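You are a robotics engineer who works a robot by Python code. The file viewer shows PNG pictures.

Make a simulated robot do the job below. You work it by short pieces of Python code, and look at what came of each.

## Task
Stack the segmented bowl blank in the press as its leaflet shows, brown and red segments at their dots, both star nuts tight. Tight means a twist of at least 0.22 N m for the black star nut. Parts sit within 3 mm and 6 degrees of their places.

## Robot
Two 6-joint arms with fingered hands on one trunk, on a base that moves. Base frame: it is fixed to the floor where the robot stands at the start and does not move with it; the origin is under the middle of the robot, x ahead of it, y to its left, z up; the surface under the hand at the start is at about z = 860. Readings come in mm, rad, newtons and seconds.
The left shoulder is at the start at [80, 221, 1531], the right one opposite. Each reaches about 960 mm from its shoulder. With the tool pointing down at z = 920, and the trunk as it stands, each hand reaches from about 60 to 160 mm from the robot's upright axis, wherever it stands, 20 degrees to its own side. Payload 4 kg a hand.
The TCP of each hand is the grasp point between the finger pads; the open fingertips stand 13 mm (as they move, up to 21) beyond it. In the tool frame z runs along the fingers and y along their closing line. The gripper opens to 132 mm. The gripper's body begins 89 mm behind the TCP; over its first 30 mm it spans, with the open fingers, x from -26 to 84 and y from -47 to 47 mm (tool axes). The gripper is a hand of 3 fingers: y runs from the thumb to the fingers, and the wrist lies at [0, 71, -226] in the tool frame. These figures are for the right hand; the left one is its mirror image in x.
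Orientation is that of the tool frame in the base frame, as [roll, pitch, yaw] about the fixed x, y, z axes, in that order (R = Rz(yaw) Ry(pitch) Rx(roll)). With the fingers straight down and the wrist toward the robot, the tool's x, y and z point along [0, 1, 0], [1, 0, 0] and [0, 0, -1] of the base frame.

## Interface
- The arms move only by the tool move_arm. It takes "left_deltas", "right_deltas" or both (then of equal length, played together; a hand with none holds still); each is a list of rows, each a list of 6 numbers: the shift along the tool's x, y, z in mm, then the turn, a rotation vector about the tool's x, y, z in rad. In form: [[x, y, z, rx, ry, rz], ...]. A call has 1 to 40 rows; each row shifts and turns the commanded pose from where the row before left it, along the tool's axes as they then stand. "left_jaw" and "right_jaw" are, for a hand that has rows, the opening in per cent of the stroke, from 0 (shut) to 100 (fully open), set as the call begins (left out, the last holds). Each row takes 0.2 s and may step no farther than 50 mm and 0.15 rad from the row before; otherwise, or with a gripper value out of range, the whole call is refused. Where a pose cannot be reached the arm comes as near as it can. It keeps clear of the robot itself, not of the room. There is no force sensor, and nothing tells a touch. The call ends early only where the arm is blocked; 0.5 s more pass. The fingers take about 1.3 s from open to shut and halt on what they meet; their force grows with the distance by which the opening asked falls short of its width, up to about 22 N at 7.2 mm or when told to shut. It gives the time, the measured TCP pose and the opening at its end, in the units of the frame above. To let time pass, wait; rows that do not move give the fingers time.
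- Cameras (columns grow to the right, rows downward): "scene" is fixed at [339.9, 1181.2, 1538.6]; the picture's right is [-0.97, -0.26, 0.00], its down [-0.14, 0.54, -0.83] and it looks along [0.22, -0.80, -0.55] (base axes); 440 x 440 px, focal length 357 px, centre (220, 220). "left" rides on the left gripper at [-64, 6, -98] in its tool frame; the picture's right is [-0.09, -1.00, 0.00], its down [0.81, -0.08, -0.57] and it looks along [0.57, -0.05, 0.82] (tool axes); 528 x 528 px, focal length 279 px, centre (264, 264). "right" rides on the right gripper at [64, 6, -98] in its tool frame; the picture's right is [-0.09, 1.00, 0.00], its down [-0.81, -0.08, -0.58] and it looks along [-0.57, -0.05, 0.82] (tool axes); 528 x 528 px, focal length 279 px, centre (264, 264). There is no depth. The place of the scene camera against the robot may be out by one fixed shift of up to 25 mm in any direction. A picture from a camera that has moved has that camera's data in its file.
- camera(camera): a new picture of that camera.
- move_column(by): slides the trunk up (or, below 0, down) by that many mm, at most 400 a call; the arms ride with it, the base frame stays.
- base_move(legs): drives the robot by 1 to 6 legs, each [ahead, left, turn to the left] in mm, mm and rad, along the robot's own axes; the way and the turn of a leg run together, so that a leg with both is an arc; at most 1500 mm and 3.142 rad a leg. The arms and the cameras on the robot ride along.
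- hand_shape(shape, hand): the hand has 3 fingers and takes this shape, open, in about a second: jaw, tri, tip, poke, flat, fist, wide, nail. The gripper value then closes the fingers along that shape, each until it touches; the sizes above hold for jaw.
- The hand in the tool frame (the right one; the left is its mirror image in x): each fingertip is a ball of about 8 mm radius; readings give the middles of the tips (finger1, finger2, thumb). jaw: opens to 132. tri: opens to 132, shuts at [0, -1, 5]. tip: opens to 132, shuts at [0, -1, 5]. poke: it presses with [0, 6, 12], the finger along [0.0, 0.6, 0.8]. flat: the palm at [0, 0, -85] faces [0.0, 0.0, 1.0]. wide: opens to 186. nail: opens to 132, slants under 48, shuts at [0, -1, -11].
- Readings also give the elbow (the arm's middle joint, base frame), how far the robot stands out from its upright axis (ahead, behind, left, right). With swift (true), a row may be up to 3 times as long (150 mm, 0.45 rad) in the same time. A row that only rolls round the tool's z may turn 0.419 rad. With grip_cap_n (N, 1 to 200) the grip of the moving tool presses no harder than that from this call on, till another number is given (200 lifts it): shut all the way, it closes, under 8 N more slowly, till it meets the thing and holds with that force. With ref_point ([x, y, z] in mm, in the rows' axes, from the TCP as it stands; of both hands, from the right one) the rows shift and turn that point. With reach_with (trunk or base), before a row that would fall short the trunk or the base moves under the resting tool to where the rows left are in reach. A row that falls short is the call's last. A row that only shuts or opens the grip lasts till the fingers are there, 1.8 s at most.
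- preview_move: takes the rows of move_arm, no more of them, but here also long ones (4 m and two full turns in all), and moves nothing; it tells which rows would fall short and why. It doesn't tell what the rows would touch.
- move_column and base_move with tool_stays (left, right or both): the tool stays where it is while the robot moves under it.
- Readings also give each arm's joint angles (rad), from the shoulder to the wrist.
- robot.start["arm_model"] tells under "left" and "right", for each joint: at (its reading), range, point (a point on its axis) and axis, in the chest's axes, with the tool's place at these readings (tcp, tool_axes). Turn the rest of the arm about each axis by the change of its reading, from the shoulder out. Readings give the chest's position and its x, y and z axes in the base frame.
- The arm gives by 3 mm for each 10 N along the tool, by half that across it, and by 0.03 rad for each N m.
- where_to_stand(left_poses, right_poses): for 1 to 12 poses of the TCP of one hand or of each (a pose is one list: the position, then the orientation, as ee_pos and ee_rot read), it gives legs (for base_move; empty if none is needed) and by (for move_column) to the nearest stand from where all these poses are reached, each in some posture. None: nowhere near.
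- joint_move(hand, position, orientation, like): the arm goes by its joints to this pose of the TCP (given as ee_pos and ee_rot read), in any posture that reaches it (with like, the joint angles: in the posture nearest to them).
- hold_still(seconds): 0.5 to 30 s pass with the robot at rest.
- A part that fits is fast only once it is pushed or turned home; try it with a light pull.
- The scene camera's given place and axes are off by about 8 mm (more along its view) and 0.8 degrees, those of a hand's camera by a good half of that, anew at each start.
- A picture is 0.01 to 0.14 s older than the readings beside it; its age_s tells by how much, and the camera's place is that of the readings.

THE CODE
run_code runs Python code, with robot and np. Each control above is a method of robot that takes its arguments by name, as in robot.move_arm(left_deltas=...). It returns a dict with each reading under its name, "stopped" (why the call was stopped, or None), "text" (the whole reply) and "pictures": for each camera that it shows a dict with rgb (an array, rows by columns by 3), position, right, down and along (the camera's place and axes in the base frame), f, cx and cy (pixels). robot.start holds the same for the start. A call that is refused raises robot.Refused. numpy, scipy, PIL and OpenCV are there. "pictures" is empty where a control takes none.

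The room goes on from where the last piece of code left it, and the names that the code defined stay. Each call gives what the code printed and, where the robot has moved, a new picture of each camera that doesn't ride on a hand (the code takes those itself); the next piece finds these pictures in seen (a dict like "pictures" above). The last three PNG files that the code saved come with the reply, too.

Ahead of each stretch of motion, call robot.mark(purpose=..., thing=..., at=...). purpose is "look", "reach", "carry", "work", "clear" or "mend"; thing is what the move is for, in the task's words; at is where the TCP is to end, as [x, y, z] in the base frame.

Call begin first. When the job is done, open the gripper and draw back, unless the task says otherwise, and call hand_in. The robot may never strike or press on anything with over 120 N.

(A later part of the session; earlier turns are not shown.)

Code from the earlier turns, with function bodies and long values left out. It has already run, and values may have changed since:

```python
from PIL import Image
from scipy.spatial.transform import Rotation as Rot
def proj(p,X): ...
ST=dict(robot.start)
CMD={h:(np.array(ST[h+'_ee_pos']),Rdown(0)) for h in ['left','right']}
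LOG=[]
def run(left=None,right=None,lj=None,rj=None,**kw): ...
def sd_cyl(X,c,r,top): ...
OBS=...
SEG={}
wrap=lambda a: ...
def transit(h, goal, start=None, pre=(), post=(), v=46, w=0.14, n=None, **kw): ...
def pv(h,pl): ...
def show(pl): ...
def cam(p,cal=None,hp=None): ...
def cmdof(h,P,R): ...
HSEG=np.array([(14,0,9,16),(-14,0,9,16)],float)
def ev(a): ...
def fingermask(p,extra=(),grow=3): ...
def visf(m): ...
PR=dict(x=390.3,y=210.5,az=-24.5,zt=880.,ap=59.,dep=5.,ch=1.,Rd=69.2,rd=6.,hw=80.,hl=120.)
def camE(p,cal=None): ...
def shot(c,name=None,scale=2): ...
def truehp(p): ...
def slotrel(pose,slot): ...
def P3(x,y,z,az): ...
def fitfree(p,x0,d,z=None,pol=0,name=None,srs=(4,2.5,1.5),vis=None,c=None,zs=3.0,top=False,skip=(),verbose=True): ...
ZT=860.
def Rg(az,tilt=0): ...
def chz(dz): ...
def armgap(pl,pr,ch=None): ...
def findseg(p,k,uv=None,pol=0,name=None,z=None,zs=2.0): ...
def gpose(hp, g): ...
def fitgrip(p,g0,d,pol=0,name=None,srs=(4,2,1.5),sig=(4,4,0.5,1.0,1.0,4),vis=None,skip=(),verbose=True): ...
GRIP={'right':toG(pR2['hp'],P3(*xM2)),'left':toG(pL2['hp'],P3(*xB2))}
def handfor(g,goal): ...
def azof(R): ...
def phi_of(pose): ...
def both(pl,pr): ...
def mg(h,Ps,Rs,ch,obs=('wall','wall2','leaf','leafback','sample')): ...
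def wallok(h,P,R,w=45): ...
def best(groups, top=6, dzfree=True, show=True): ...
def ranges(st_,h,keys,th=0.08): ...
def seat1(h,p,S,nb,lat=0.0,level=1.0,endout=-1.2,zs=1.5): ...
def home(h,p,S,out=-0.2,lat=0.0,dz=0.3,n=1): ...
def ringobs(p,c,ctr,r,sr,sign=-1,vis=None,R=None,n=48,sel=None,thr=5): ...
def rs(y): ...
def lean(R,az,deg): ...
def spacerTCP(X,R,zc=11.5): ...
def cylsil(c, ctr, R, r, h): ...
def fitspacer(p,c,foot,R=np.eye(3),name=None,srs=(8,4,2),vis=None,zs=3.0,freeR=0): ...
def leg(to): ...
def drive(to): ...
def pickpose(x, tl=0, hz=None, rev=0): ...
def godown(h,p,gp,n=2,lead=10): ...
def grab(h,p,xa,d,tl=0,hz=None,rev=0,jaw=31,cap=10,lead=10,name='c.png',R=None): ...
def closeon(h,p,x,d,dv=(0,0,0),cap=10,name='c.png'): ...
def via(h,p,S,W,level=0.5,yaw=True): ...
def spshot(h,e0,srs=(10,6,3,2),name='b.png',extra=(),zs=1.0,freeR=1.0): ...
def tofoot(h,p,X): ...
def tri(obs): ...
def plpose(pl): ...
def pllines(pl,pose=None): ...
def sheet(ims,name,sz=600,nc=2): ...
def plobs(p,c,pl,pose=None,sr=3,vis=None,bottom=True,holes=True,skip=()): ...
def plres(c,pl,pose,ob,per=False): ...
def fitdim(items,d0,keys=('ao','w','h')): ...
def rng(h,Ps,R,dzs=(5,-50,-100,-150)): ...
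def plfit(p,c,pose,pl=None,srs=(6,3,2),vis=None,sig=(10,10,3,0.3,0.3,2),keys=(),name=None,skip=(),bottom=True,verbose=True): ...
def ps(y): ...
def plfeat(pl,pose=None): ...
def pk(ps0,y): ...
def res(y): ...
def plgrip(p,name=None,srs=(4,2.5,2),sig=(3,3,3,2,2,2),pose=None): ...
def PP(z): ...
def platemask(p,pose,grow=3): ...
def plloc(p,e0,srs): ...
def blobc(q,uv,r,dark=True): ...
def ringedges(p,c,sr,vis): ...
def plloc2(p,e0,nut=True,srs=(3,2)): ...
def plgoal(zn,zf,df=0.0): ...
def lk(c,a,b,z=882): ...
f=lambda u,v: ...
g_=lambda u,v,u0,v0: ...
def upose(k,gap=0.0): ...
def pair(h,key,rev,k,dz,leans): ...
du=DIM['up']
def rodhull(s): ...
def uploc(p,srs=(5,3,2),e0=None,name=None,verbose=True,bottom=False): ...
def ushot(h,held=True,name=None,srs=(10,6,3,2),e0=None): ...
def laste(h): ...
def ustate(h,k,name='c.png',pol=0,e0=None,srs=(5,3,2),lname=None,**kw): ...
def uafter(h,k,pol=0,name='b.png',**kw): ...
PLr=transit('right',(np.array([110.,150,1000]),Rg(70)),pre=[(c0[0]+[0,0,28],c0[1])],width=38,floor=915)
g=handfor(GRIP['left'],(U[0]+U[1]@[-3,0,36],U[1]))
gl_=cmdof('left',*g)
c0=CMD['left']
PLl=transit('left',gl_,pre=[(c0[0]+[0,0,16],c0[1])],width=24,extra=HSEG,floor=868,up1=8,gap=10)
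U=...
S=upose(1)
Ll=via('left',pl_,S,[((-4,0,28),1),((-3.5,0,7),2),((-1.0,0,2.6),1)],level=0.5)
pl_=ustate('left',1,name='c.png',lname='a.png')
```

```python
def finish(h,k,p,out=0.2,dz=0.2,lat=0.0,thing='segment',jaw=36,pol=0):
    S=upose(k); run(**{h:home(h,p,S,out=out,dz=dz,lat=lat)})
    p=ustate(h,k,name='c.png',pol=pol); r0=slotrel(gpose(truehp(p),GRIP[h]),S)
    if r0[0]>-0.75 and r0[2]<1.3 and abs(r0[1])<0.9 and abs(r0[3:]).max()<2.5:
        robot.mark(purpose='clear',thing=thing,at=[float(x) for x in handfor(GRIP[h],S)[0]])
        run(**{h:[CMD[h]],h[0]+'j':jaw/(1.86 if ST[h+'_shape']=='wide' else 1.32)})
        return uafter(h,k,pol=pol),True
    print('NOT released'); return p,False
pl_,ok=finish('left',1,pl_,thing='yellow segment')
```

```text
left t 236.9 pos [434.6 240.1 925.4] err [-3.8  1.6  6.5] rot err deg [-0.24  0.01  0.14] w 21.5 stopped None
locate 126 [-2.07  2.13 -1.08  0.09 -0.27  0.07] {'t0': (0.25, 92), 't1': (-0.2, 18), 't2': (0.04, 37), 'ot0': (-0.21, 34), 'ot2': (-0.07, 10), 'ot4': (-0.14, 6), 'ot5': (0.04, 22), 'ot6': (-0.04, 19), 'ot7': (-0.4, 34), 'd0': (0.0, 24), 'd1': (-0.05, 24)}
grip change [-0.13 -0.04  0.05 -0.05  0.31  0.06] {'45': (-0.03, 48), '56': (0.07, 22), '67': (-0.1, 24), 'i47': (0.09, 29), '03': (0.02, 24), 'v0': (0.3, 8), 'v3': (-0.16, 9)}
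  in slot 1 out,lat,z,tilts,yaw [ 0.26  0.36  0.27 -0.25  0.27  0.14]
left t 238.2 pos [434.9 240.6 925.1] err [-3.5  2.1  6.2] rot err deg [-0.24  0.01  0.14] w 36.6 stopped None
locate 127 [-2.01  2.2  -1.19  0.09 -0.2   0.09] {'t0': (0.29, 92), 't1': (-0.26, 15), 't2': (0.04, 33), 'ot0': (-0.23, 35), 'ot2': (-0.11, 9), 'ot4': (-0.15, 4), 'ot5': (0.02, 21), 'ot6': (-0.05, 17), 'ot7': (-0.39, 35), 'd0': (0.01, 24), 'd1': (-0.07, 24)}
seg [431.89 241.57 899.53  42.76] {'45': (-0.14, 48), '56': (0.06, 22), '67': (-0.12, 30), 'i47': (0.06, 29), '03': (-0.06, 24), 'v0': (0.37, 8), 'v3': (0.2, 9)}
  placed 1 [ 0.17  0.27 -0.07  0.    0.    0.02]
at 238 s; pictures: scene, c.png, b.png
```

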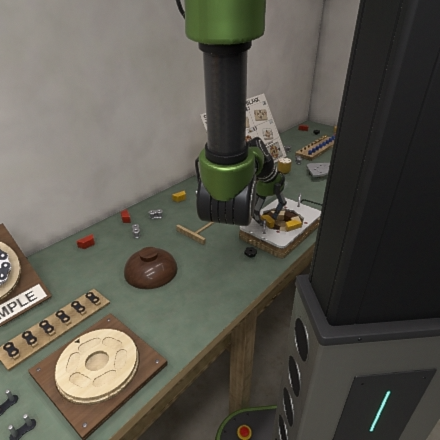

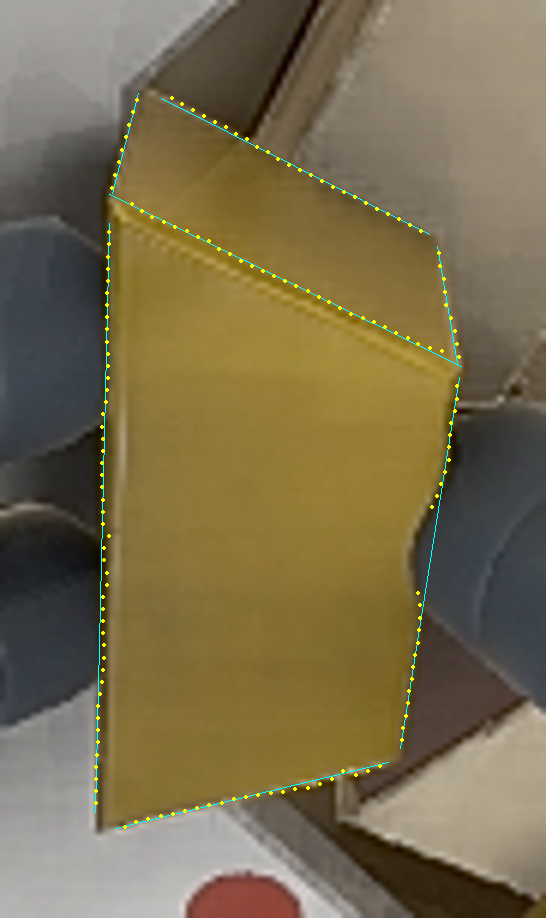

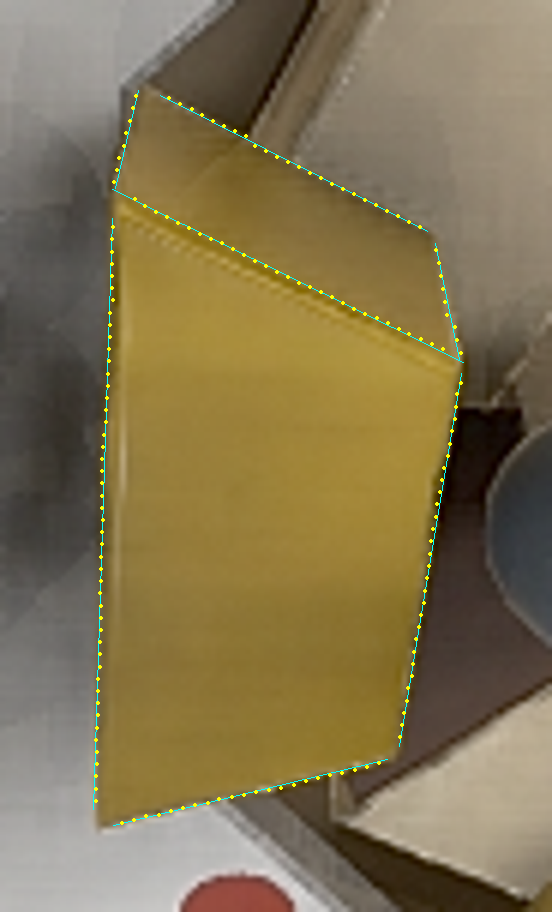

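```python
pair('left','R4',180,4,0,[(0,0),(0,4),(0,6),(0,8)])
# R4 seen from the left camera when over Y4
q=LOG[117]; print(q['cam']); 
c=camE(q); print(proj(c,np.array([*SEG['R4'][:2],873]))[0],proj(c,np.array([*SEG['R3'][:2],873]))[0])
s=SEG['R4']; T6=Rot.from_rotvec(np.radians([0,6,0])).as_matrix(); Rp=Rg(s[2]+180)@T6
gl_=cmdof('left',np.array([s[0],s[1],ZT+23.5+32]),Rp); c0=CMD['left']
PLl=transit('left',gl_,pre=[(c0[0]+[0,0,26],c0[1])],width=41,floor=890,up1=6,gap=10); show(PLl); pv('left',PLl)
```

```text
R4 180 u4 0 (0, 0) pick [0.04 0.02] 2.96 room 23 place [0.59 0.5 ] 1.56
R4 180 u4 0 (0, 4) pick [0.13 0.09] 2.88 room 23 place [0.55 0.46] 1.58
R4 180 u4 0 (0, 6) pick [0.17 0.12] 2.84 room 22 place [0.53 0.44] 1.6
R4 180 u4 0 (0, 8) pick [0.21 0.15] 2.8 room 22 place [0.51 0.43] 1.61
left
[377.858 365.811] [349.489 452.042]
left clear {'wall': 17, 'rod1': 20, 'bowl': 22, 'ring': 8, 'plate': 27, 'link3': 26, 'floor': 7} margin 0.12 self 85.0 tilt 6.0 zmax 949.0 len 562.0 559.0
[438. 239. 941.] az 42 tilt 1
[474. 249. 948.] az 49 tilt 1
[513. 261. 948.] az 56 tilt 1
[552. 274. 945.] az 64 tilt 2
[590. 287. 942.] az 71 tilt 2
[629. 301. 939.] az 79 tilt 2
[667. 315. 936.] az 87 tilt 2
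[706. 330. 933.] az 94 tilt 3
[744. 346. 930.] az 102 tilt 3
[783. 362. 928.] az 109 tilt 3
[821. 379. 926.] az 117 tilt 3
[859. 396. 924.] az 124 tilt 3
[896. 414. 922.] az 132 tilt 3
[929. 430. 919.] az 139 tilt 4
[953. 442. 915.] az 147 tilt 5
[958. 444. 911.] az 151 tilt 6
every row is in reach
at 238 s; pictures: scene
```

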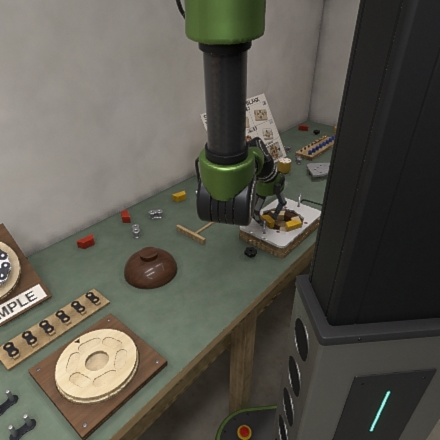

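```python
def leave(h,goal,lift=24,**kw):
    c0=CMD[h]; a=(c0[0]+[0,0,lift],c0[1]); return [a]+transit(h,goal,start=a,**kw)
PLl=leave('left',gl_,24,width=41,floor=890,up1=6,gap=10); show(PLl[:4])
if pv('left',PLl):
    robot.mark(purpose='reach',thing='red segment',at=[float(s[0]),float(s[1]),ZT+23.5])
    run(left=PLl)
    pl_=shot('left','a.png'); xR4=findseg(pl_,'R4',name='b.png')
```

```text
left clear {'wall': 17, 'rod1': 20, 'bowl': 22, 'ring': 6, 'plate': 25, 'link3': 27, 'floor': 7} margin 0.12 self 85.0 tilt 6.0 zmax 951.0 len 563.0 559.0
[438. 239. 943.] az 42 tilt 1
[459. 244. 948.] az 46 tilt 1
[499. 256. 951.] az 54 tilt 1
[539. 269. 950.] az 61 tilt 2
every row is in reach
left t 242.7 pos [954.1 445.5 913.8] err [-3.4  1.5  2.8] rot err deg [0.01 0.16 0.21] w 36.8 stopped None
seg [957.24 448.54 861.17 -29.39] {'45': (-0.05, 43), 'i56': (0.4, 25), '67': (-0.13, 27), '47': (-0.1, 19), '12': (0.02, 21), 'v2': (0.05, 8), 'v1': (-0.26, 7)}
at 243 s; pictures: scene, a.png, b.png
```

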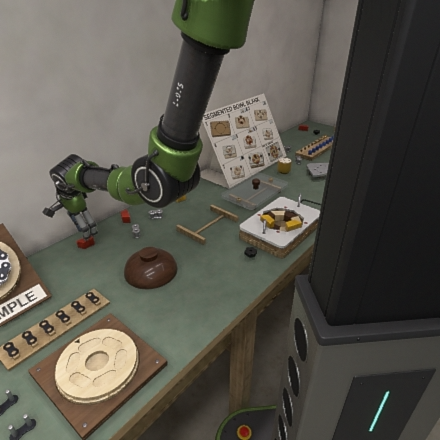

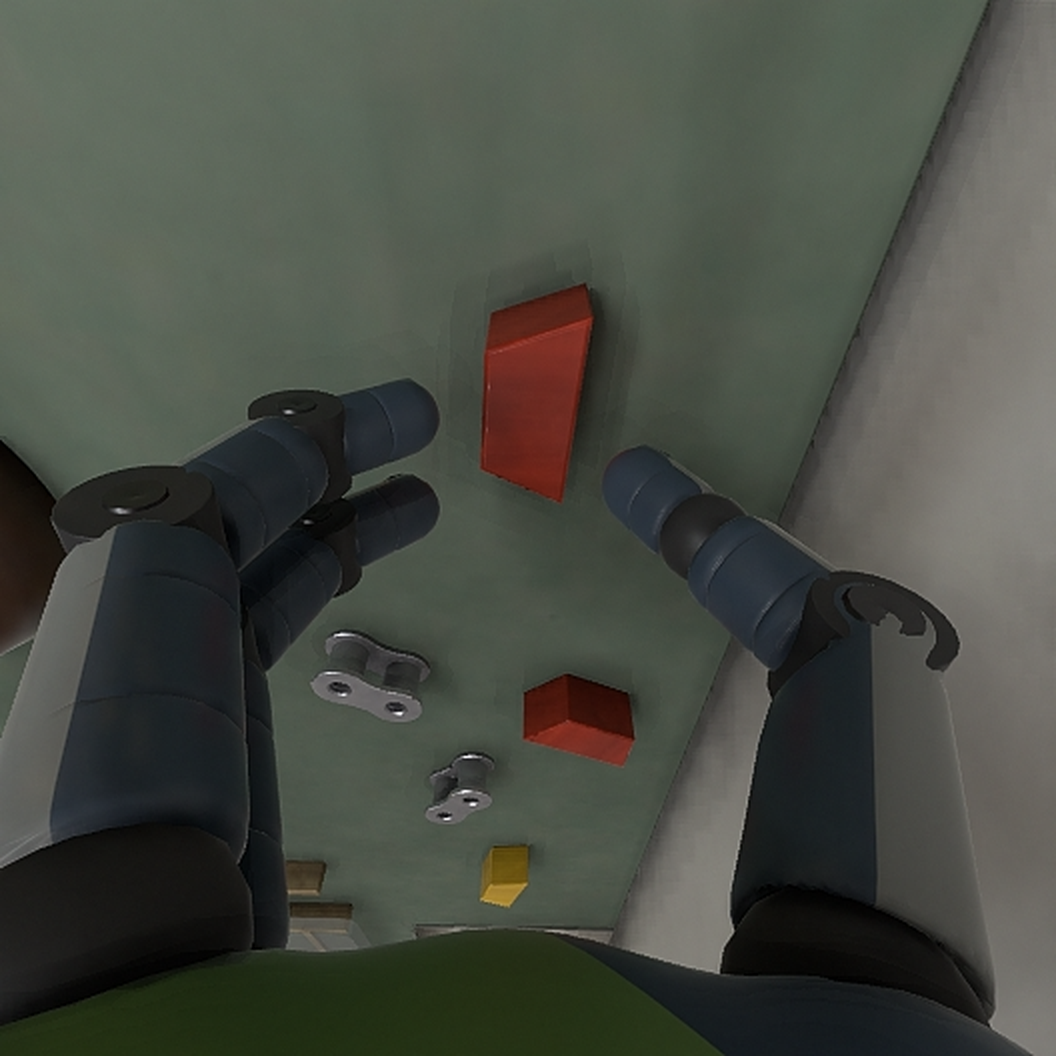

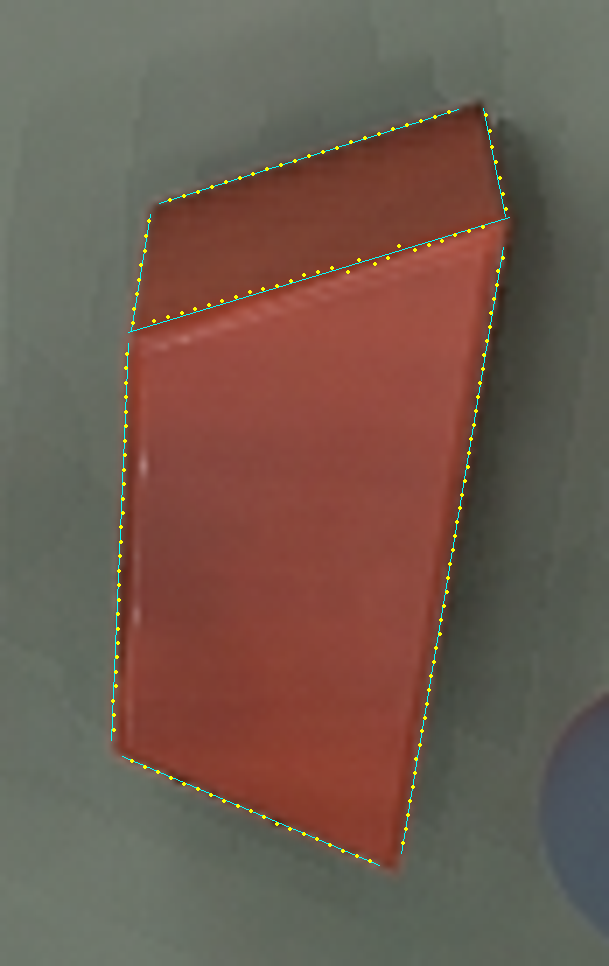

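```python
c=camE(pl_); lk(c,(445/2,815/2),(471/2,800/2),882); lk(c,(339/2,688/2),(397/2,708/2),882)
xR3=findseg(pl_,'R3',uv=(289,360),name='a.png')
def gpz(x,R,hz=23.0,lat=0.0): return np.array([x[0],x[1],x[2]+hz-4.6])+ev(x[3]+90)*lat-R@[0,0,4.6],R
gp=gpz(xR4,Rg(xR4[3]+180)@T6,23.3,1.5)
run(left=godown('left',pl_,gp,n=3),lj=41/1.86)
def atgrip(h,xa,name='b.png',pol=0):
    p=shot(h); x=fitfree(p,xa[[0,1,3]],du,xa[2],name=name,vis=visf(fingermask(p,grow=1)),srs=(5,3,1.5),pol=pol)
    P_,R_=P3(*x); T=np.array(ST[h+'_fingertips'])@p['hp'][1].T+p['hp'][0]
    print('tips in segment frame (out,lat,z)',((T-P_)@R_).round(1).tolist(),'yaw',np.degrees(wrap(2*np.radians(azof(p['hp'][1][None])[0]-x[3]))/2).round(2)); return p,x
pl_,x=atgrip('left',xR4)
```

```text
[822.1 242.3 882. ] az 27.2 pitch 25.4
[840.7 352.7 882. ] az -59.0 pitch 26.1
seg [ 914.16  287.46  861.15 -142.27] {'45': (0.01, 23), '56': (-0.07, 6), 'i67': (-0.5, 14), 'i47': (0.33, 9), '23': (0.02, 14), 'v2': (-0.14, 10), '03': (-0.12, 10), 'v0': (-0.03, 10)}
left t 244.0 pos [959.4 448.6 885. ] err [-2.6  1.1  3.2] rot err deg [-0.03  0.35  0.32] w 40.9 stopped None
seg [958.76 448.14 860.77 -29.42] {'45': (-0.09, 43), 'i56': (-0.74, 28), '67': (-0.15, 28), '47': (-0.06, 21), '12': (0.03, 24), 'v2': (0.45, 12), 'v1': (-0.39, 11)}
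tips in segment frame (out,lat,z) [[-26.7, 13.5, 17.3], [-27.2, -9.1, 18.6], [29.7, 2.1, 19.8]] yaw 0.2
at 244 s; pictures: scene, a.png, b.png
```

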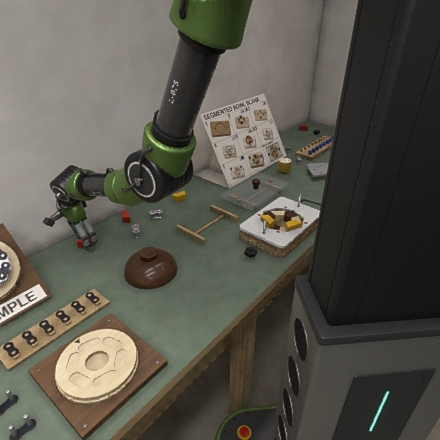

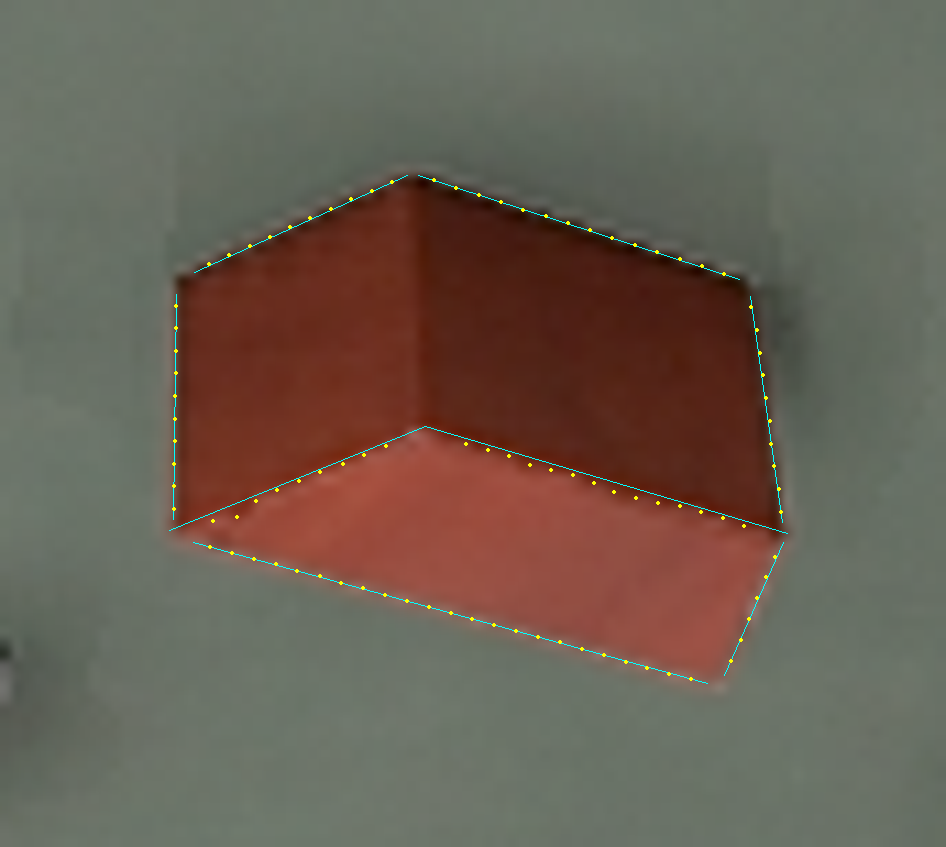

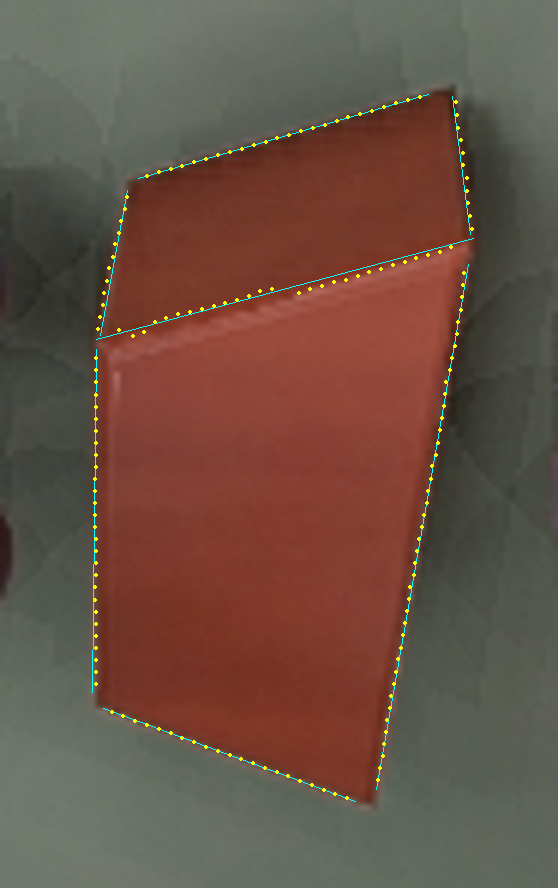

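```python
pl_=closeon('left',pl_,x,du); print(ST['left_gripper_width'])
X0=np.array([785,252,880.]); cand=[]
for q in LOG[:113]:
    c=camE(q) if q['cam']!='scene' else q
    (u,v),z=proj(c,X0); n=q['rgb'].shape[0]
    if z>30 and 15<u<n-15 and 15<v<(455 if q['cam']!='scene' else n-15):
        if q['cam']!='scene' and fingermask(q)[int(v),int(u)]: continue
        d=np.linalg.norm(X0-c['position']); cand.append((q['id'],q['cam'],round(u),round(v),round(d),round(np.degrees(np.arcsin((c['position'][2]-880)/d))),q['st']['t']))
print(cand)
```

```text
left t 245.4 pos [959.1 448.9 884.7] err [-2.9  1.4  2.9] rot err deg [-0.03  0.35  0.32] w 21.3 stopped None
grip change [ 1.29 -0.2   0.51  0.31 -0.21  0.2 ] {'45': (-0.03, 43), 'i56': (-0.9, 21), '67': (-0.01, 27), '47': (-0.03, 21), '12': (0.07, 24), 'v2': (-0.36, 7), 'v1': (-0.7, 11)}
[ 0.36 -0.46 23.09]
21.3
Traceback (most recent call last):
  File "code199", line 4, in <module>
    c=camE(q) if q['cam']!='scene' else q
      ~~~~^^^
  File "code33", line 3, in camE
    def camE(p,cal=None): return cam(p,cal,dhp(p['hp'],p.get('e',np.zeros(6))))
                                               ~^^^^^^
KeyError: 'hp'
at 245 s; pictures: scene, c.png
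```

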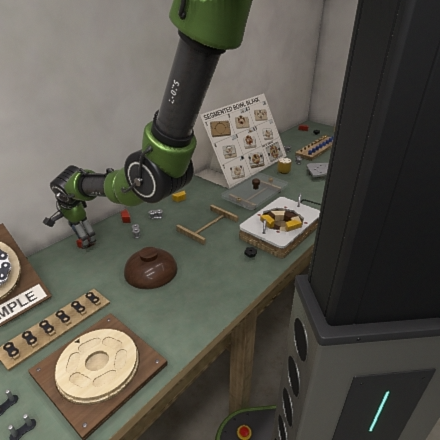

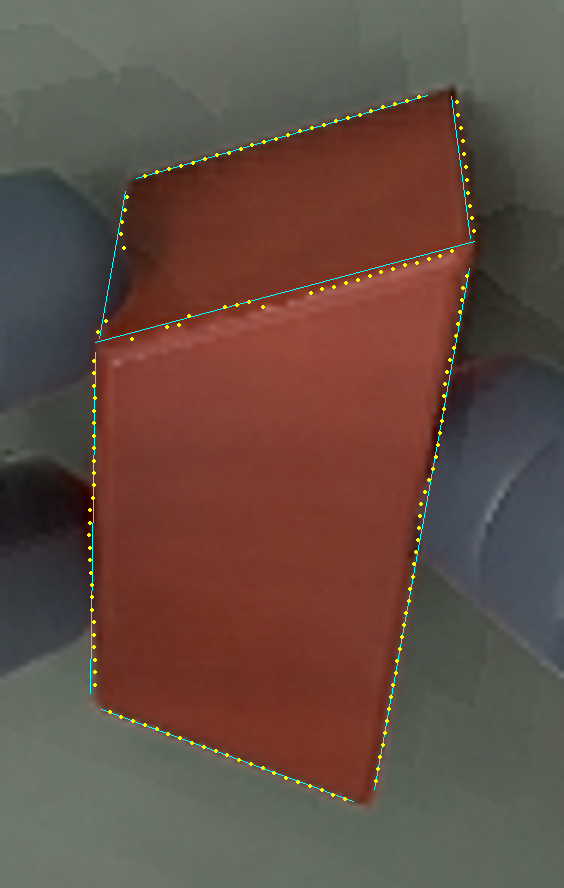

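```python
cand=[]
for i,q in enumerate(LOG[:113]):
    if q['cam']!='scene': cam(q)
    c=camE(q) if q['cam']!='scene' else q
    (u,v),z=proj(c,X0); n=q['rgb'].shape[0]
    if z>30 and 10<u<n-10 and 10<v<(462 if q['cam']!='scene' else n-15):
        try:
            if q['cam']!='scene' and fingermask(q,grow=0)[int(v),int(u)]: continue
        except Exception as e: pass
        d=np.linalg.norm(X0-c['position']); cand.append((i,q['cam'],round(u),round(v),round(d),round(np.degrees(np.arcsin((c['position'][2]-880)/d))),q['st']['t']))
print(cand)
```

```text
[(0, 'scene', 165, 216, 1223, 33, 0.0), (5, 'scene', 165, 216, 1223, 33, 4.7), (95, 'scene', 165, 216, 1223, 33, 194.4), (109, 'scene', 165, 216, 1223, 33, 218.6), (112, 'scene', 165, 216, 1223, 33, 222.0)]
at 245 s; pictures: none, as the robot has not moved
```

```python
sc=[i for i,q in enumerate(LOG) if q['cam']=='scene']; print([(i,LOG[i]['st']['t']) for i in sc])
now=[shot('scene') for _ in range(4)]
A0=np.mean([LOG[i]['rgb'].astype(float) for i in (0,5)]+[np.array(robot.start['pictures']['scene']['rgb']).astype(float)],0); A1=np.mean([q['rgb'].astype(float) for q in now],0)
bx=(125,200,181,244)
ims=[Image.fromarray(np.clip(A_*1.2,0,255).astype(np.uint8)).crop(bx).resize((56*14,44*14),Image.LANCZOS) for A_ in (A0,A1)]
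sheet(ims,'a.png',784,2)
print(np.abs(now[0]['rgb'].astype(float)-now[1]['rgb']).mean())
q=LOG[0]
for az in (0,10,20,27):
    print(az,proj(q,np.array([X0+ev(az)*12.7,X0-ev(az)*12.7]))[0].round(1).tolist())
```

```text
[(0, 0.0), (5, 4.7), (95, 194.4), (109, 218.6), (112, 222.0), (115, 222.0)]
0.8003168044077135
0 [[161.2, 215.3], [168.2, 216.4]]
10 [[161.0, 215.7], [168.4, 216.0]]
20 [[161.0, 216.0], [168.5, 215.7]]
27 [[161.0, 216.3], [168.5, 215.4]]
at 245 s; pictures: a.png
```

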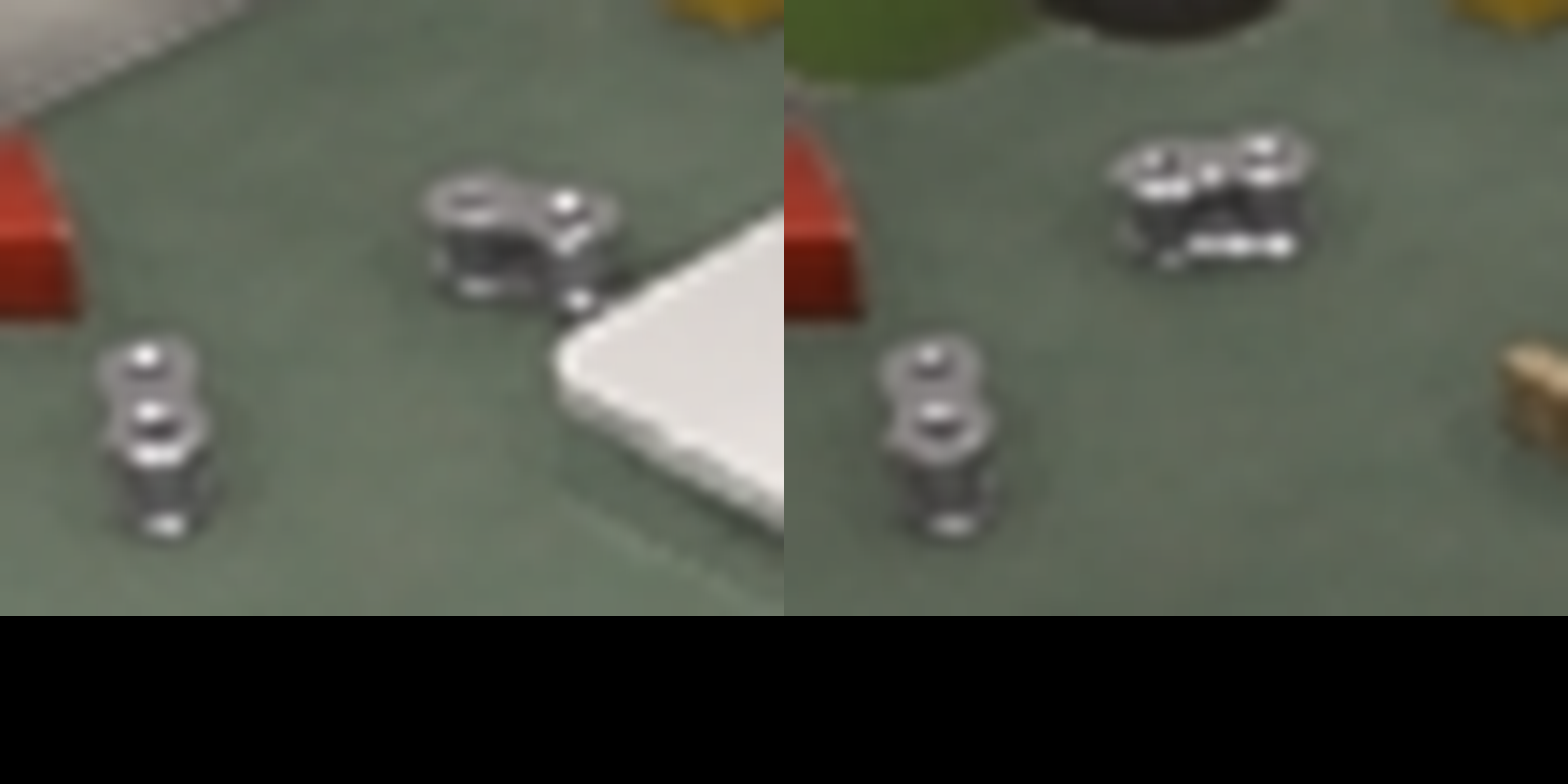

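```python
OBS['link2']=lambda X:sd_cyl(X,(820,241),26,886); OBS['link3']=lambda X:sd_cyl(X,(839,350),26,886)
U=upose(4); g=handfor(GRIP['left'],(U[0]+U[1]@[-9,6,36],U[1])); gl_=cmdof('left',*g); c0=CMD['left']
PLl=transit('left',gl_,pre=[(c0[0]+[0,0,16],c0[1])],width=24,extra=HSEG,floor=868,up1=4,gap=10)
show(PLl)
if pv('left',PLl) and armgap(PLl,[CMD['right']]).min()>60:
    robot.mark(purpose='carry',thing='red segment',at=[float(x) for x in handfor(GRIP['left'],U)[0]])
    run(left=PLl)
    pl_=ushot('left',True,'a.png',e0=np.array([-2,1,-1,0,0,0.])); GRIP['left']=fitgrip(pl_,GRIP['left'],du,name='c.png')
    print(slotrel(gpose(truehp(pl_),GRIP['left']),upose(4)))
```

```text
left clear {'wall': 19, 'ring': 3, 'plate': 22, 'link3': 11, 'stand': 28, 'floor': 3} margin 0.16 self 121.0 tilt 8.0 zmax 969.0 len 675.0 664.0
[958. 445. 900.] az 149 tilt 6
[926. 426. 909.] az 142 tilt 5
[894. 408. 916.] az 134 tilt 5
[861. 391. 920.] az 126 tilt 6
[827. 374. 923.] az 118 tilt 6
[794. 358. 926.] az 111 tilt 6
[761. 342. 929.] az 103 tilt 7
[727. 327. 932.] az 95 tilt 7
[694. 313. 935.] az 87 tilt 7
[660. 299. 939.] az 79 tilt 8
[626. 285. 942.] az 72 tilt 8
[593. 272. 946.] az 64 tilt 8
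[559. 260. 950.] az 56 tilt 8
[525. 247. 955.] az 48 tilt 8
[491. 236. 959.] az 40 tilt 8
[458. 225. 963.] az 33 tilt 8
[426. 215. 967.] az 25 tilt 8
[396. 206. 969.] az 17 tilt 7
[370. 199. 968.] az 9 tilt 7
[354. 195. 961.] az 2 tilt 7
[351. 194. 954.] az -2 tilt 6
every row is in reach
left t 250.8 pos [347.4 194.5 955. ] err [-3.6  0.2  1. ] rot err deg [-0.03  0.22  0.09] w 20.6 stopped None
locate 135 [-0.01  2.01 -1.17 -0.11 -0.02  0.05] {'t0': (-0.01, 66), 't1': (-0.01, 10), 't2': (0.02, 58), 't3': (0.06, 6), 'ot0': (-0.02, 21), 'ot4': (-0.04, 9), 'ot5': (0.05, 28), 'ot6': (0.01, 30), 'ot7': (0.02, 24), 'd0': (-0.08, 24), 'd2': (0.01, 24), 'd3': (-0.0, 24)}
grip change [ 0.09  0.1   0.19  0.83 -0.32  0.09] {'45': (-0.06, 43), 'i56': (-0.39, 29), '67': (-0.18, 27), '47': (-0.19, 21), '12': (0.13, 24), 'v2': (-0.59, 7), 'v1': (-0.25, 12)}
[-10.87   5.44  32.93   0.99  -0.45   0.23]
at 251 s; pictures: scene, a.png, c.png
```

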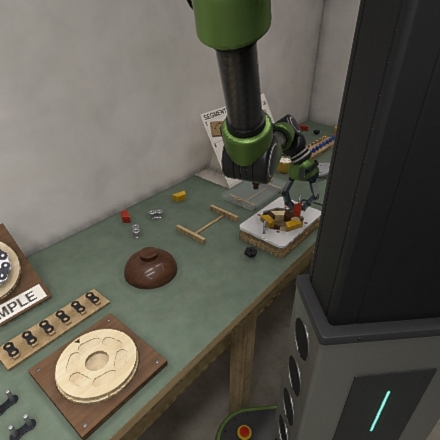

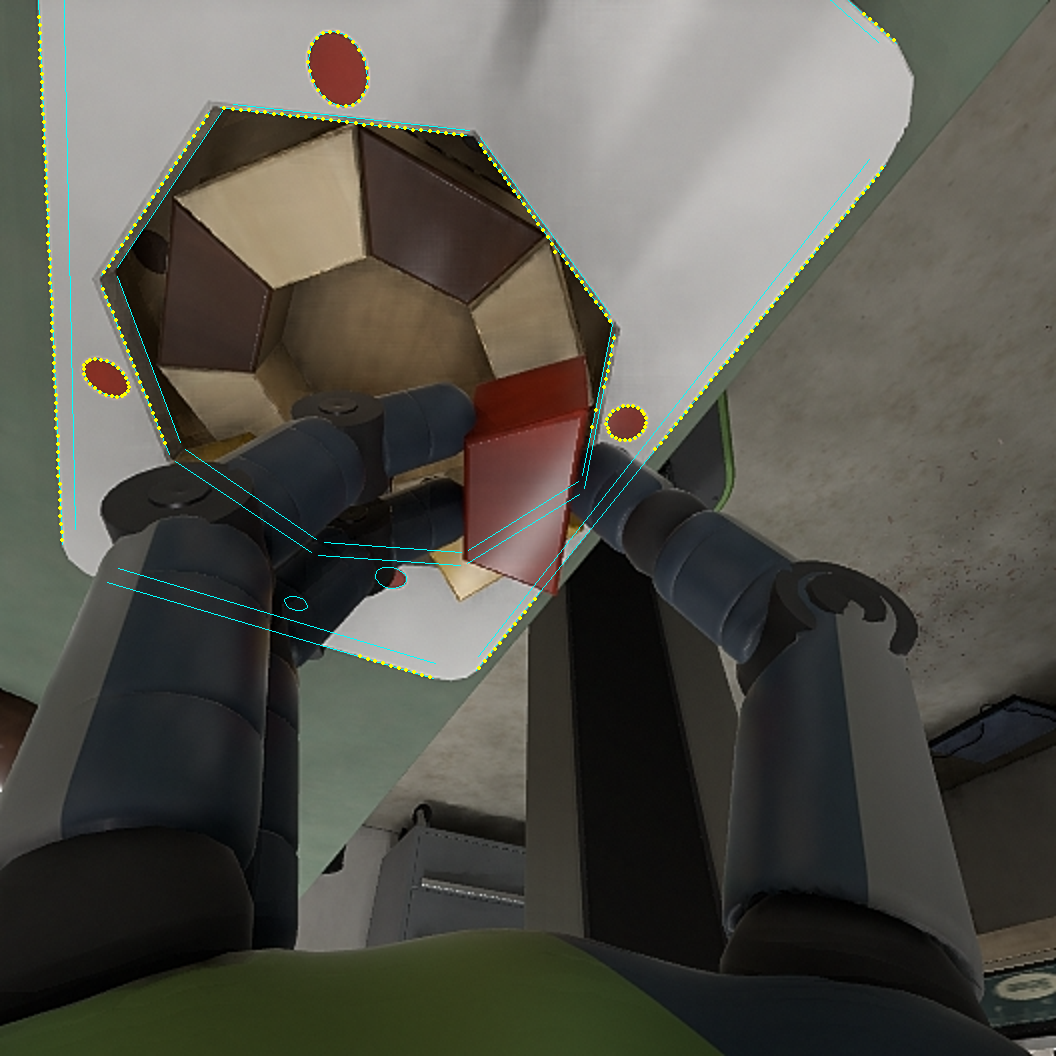

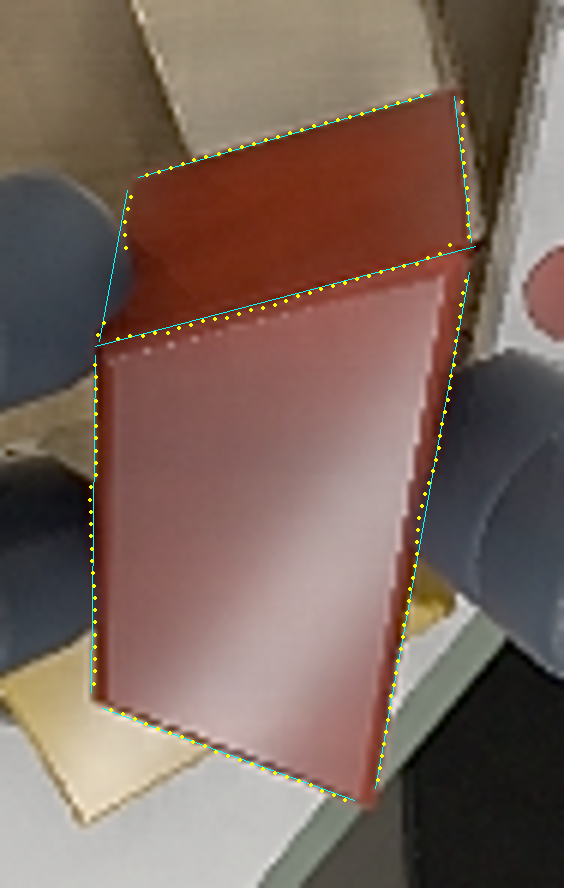

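```python
S=upose(4); run(left=seat1('left',pl_,S,-1,level=0.4,zs=3.0)); pl_=ustate('left',4,name='c.png',lname='a.png')
```

```text
from [-10.87   5.44  32.93   0.99  -0.45   0.23] rows 6
left t 252.3 pos [341.  199.7 928.2] err [-0.4  0.2  4.4] rot err deg [-0.38 -0.1   0.32] w 20.2 stopped None
locate 136 [ 1.43  2.7  -0.95  0.03 -0.06  0.03] {'t1': (0.04, 8), 't2': (0.0, 75), 'ot0': (-0.05, 19), 'ot5': (0.01, 35), 'ot6': (-0.04, 39), 'ot7': (0.03, 19)}
grip change [ 0.05  0.21  0.23  0.56 -1.05  0.24] {'45': (-0.03, 41), 'i56': (-0.23, 22), '67': (0.24, 27), '47': (-0.05, 21), '12': (0.04, 24), 'v2': (-0.27, 7), 'v1': (-0.63, 12)}
  in slot 4 out,lat,z,tilts,yaw [-3.18  0.47  4.83  1.35 -1.02  0.47]
at 252 s; pictures: scene, a.png, c.png
```

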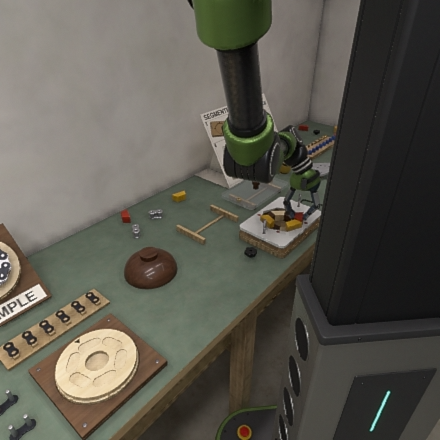

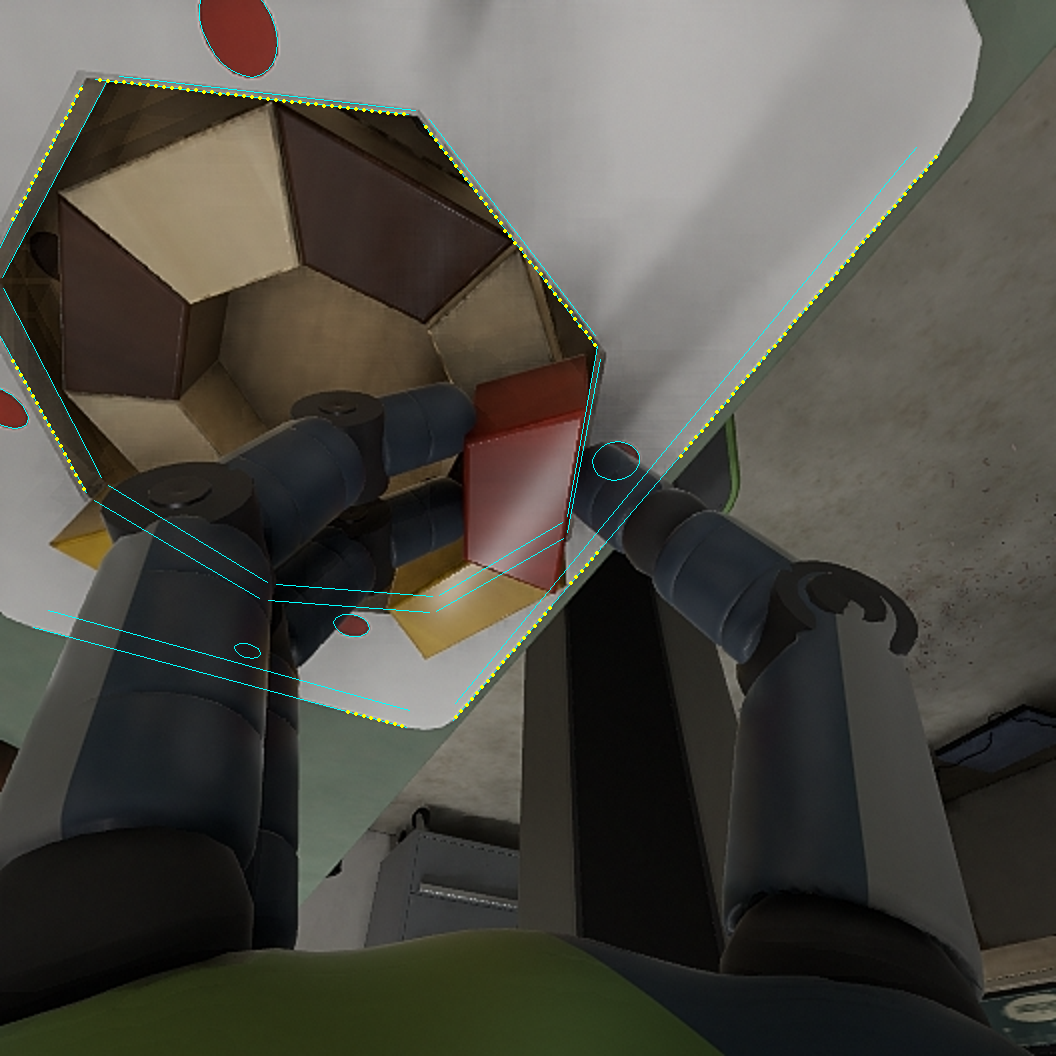

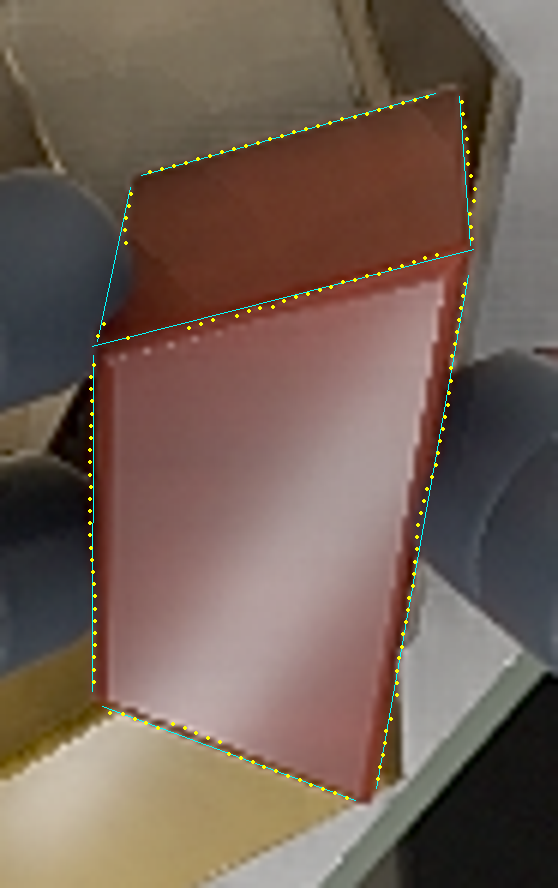

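```python
pl_,ok=finish('left',4,pl_,out=0.2,dz=0.4,lat=0.1,thing='red segment')
```

```text
left t 252.9 pos [338.4 202.6 922.6] err [0.3 2.6 3.3] rot err deg [-0.15 -0.11  0.26] w 20.2 stopped None
locate 137 [ 1.02  3.21  0.49 -0.08 -0.03  0.04] {'t1': (0.02, 6), 't2': (-0.01, 72), 'ot0': (0.01, 13), 'ot5': (-0.01, 36), 'ot6': (-0.0, 41), 'ot7': (-0.0, 10)}
grip change [ 0.01 -0.07 -0.19  0.34 -0.58  0.03] {'45': (-0.05, 42), 'i56': (-0.12, 21), '67': (0.18, 27), '47': (0.12, 21), '12': (-0.04, 24), 'v2': (-0.02, 7), 'v1': (-0.24, 12)}
  in slot 4 out,lat,z,tilts,yaw [-0.03 -0.14  0.22  1.55 -1.62  0.47]
left t 254.1 pos [338.3 202.3 922.7] err [0.2 2.3 3.4] rot err deg [-0.15 -0.11  0.32] w 34.7 stopped None
locate 138 [ 0.93  3.19  0.41 -0.13 -0.08  0.04] {'t1': (0.06, 9), 't2': (0.01, 74), 'ot0': (-0.03, 13), 'ot5': (0.0, 36), 'ot6': (-0.0, 41), 'ot7': (0.0, 10)}
seg [338.54 206.79 899.34 178.23] {'45': (-0.06, 43), 'i56': (0.09, 29), '67': (-0.01, 27), '47': (0.21, 21), '12': (-0.15, 24), 'v2': (0.02, 12), 'v1': (-0.28, 11)}
  placed 4 [-0.46 -0.17 -0.26  0.    0.    0.49]
at 254 s; pictures: scene, c.png, b.png
```

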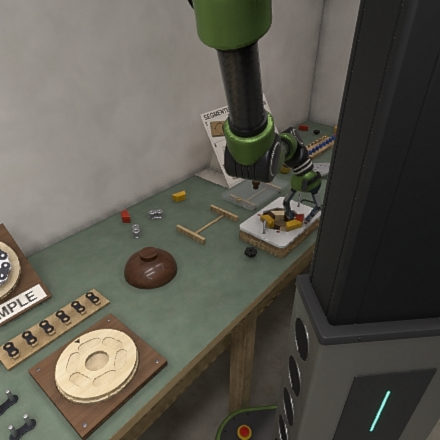

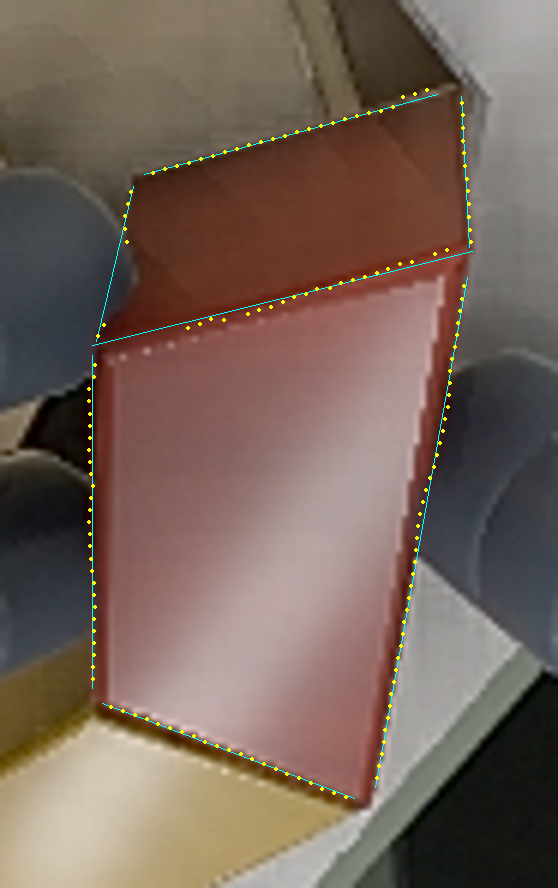

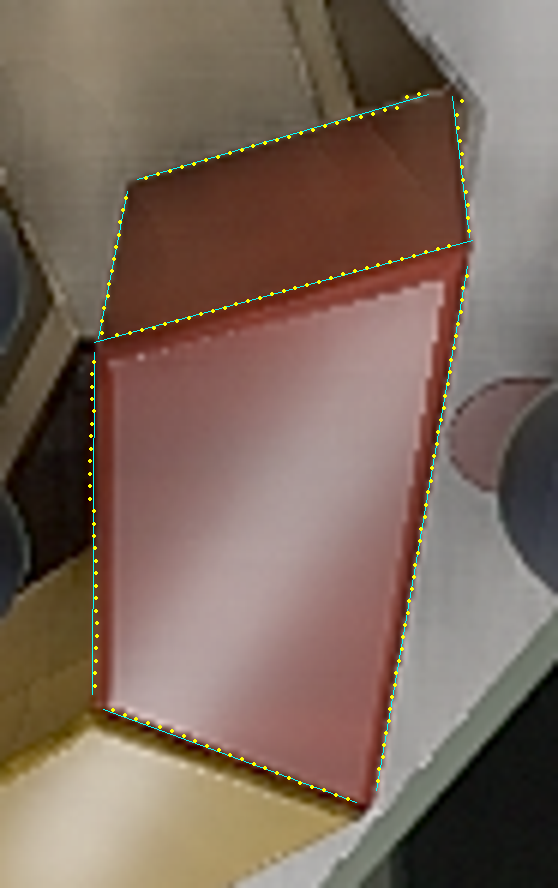

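```python
q=[q for q in LOG if q['cam']=='left' and abs(q['st']['t']-242.7)<0.05][0]; print(q['id'])
xY2=findseg(q,'Y2',uv=(252,438),name='a.png')
for dz in (0,-50,-90,-130):
    ch=chz(dz); print('dz',dz,'link',[mg('left',[[822,242,877],[790,256,877],[822,242,910]],[Rg(a),Rg(a-24),Rg(a)],ch).round(2).tolist() for a in (117,-63)])
    pair('left','Y2',180,7,dz,[(0,0)]); pair('left','Y2',0,7,dz,[(0,0)]); pair('left','Y2',0,5,dz,[(0,0)]); pair('left','Y2',180,5,dz,[(0,0)])
    pair('left','R3',0,0,dz,[(0,0),(0,6)]); pair('left','R3',180,0,dz,[(0,0)]); pair('left','R3',0,6,dz,[(0,6)])
```

```text
128
seg [784.04 108.81 860.97 -38.8 ] {'45': (0.03, 6), 'i56': (-0.29, 6), '47': (-0.14, 6), '12': (0.29, 7), 'v1': (0.03, 8), '23': (-0.01, 3), 'v3': (-0.0, 8)}
dz 0 link [[0.31, 0.85, 0.26], [-1.09, -0.56, -0.76]]
Y2 180 u7 0 (0, 0) pick [-0.42 -0.12] -2.17 room 33 place [0.92 0.83] -2.01
Y2 0 u7 0 (0, 0) pick [-2.18 -1.92] 0.3 room -27 place [0.21 0.07] 0.71
Y2 0 u5 0 (0, 0) pick [-2.18 -1.92] 0.3 room -27 place [0.05 0.04] -0.49
Y2 180 u5 0 (0, 0) pick [-0.42 -0.12] -2.17 room 33 place [0.74 0.68] 2.26
R3 0 u0 0 (0, 0) pick [-0.42 -0.12] -1.23 room 8 place [0.44 0.35] 1.38
R3 0 u0 0 (0, 6) pick [-0.14  0.17] -1.13 room 19 place [0.39 0.3 ] 1.43
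R3 180 u0 0 (0, 0) pick [-0.81 -0.52] 0.97 room -32 place [0.43 0.34] -1.37
R3 0 u6 0 (0, 6) pick [-0.14  0.17] -1.13 room 19 place [-0.28  0.06] 0.17
dz -50 link [[0.24, 0.76, 0.21], [-0.6, -0.04, -0.3]]
Y2 180 u7 -50 (0, 0) pick [0.09 0.37] -2.42 room 33 place [0.79 0.7 ] -2.11
Y2 0 u7 -50 (0, 0) pick [-1.74 -1.49] 0.31 room -27 place [ 0.03 -0.08] 0.81
Y2 0 u5 -50 (0, 0) pick [-1.74 -1.49] 0.31 room -27 place [-0.01 -0.13] -0.58
Y2 180 u5 -50 (0, 0) pick [0.09 0.37] -2.42 room 33 place [0.65 0.6 ] 2.35
R3 0 u0 -50 (0, 0) pick [0.09 0.37] -1.4 room 8 place [0.32 0.24] 1.48
R3 0 u0 -50 (0, 6) pick [0.39 0.68] -1.4 room 19 place [0.27 0.19] 1.53
R3 180 u0 -50 (0, 0) pick [-0.31 -0.04] 1.01 room -32 place [0.31 0.23] -1.47
R3 0 u6 -50 (0, 6) pick [0.39 0.68] -1.4 room 19 place [-0.02 -0.17] 0.18
dz -90 link [[0.2, 0.69, 0.17], [-0.23, 0.05, 0.02]]
Y2 180 u7 -90 (0, 0) pick [0.46 0.41] -2.54 room 33 place [0.69 0.61] -2.17
Y2 0 u7 -90 (0, 0) pick [-1.41 -1.18] 0.32 room -27 place [-0.09 -0.18] 0.88
Y2 0 u5 -90 (0, 0) pick [-1.41 -1.18] 0.32 room -27 place [-0.14 -0.24] -0.64
Y2 180 u5 -90 (0, 0) pick [0.46 0.41] -2.54 room 33 place [0.59 0.55] 2.41
R3 0 u0 -90 (0, 0) pick [0.47 0.54] -1.54 room 8 place [0.23 0.15] 1.56
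R3 0 u0 -90 (0, 6) pick [0.66 0.58] -1.51 room 19 place [0.17 0.1 ] 1.61
R3 180 u0 -90 (0, 0) pick [0.06 0.31] 1.13 room -32 place [0.22 0.15] -1.54
R3 0 u6 -90 (0, 6) pick [0.66 0.58] -1.51 room 19 place [-0.19 -0.3 ] 0.18
dz -130 link [[0.17, 0.63, 0.15], [-0.02, -0.09, -0.17]]
Y2 180 u7 -130 (0, 0) pick [0.4  0.36] -2.61 room 33 place [0.6  0.51] -2.24
Y2 0 u7 -130 (0, 0) pick [-1.1 -0.9] 0.33 room -27 place [-0.19 -0.27] 0.95
Y2 0 u5 -130 (0, 0) pick [-1.1 -0.9] 0.33 room -27 place [-0.25 -0.34] -0.7
Y2 180 u5 -130 (0, 0) pick [0.4  0.36] -2.61 room 33 place [0.54 0.5 ] 2.46
R3 0 u0 -130 (0, 0) pick [0.51 0.44] -1.63 room 8 place [0.14 0.07] 1.63
R3 0 u0 -130 (0, 6) pick [0.56 0.49] -1.6 room 19 place [0.09 0.02] 1.69
R3 180 u0 -130 (0, 0) pick [0.32 0.23] 1.24 room -32 place [0.14 0.06] -1.62
R3 0 u6 -130 (0, 6) pick [0.56 0.49] -1.6 room 19 place [-0.32 -0.42] 0.18
at 254 s; pictures: a.png
```

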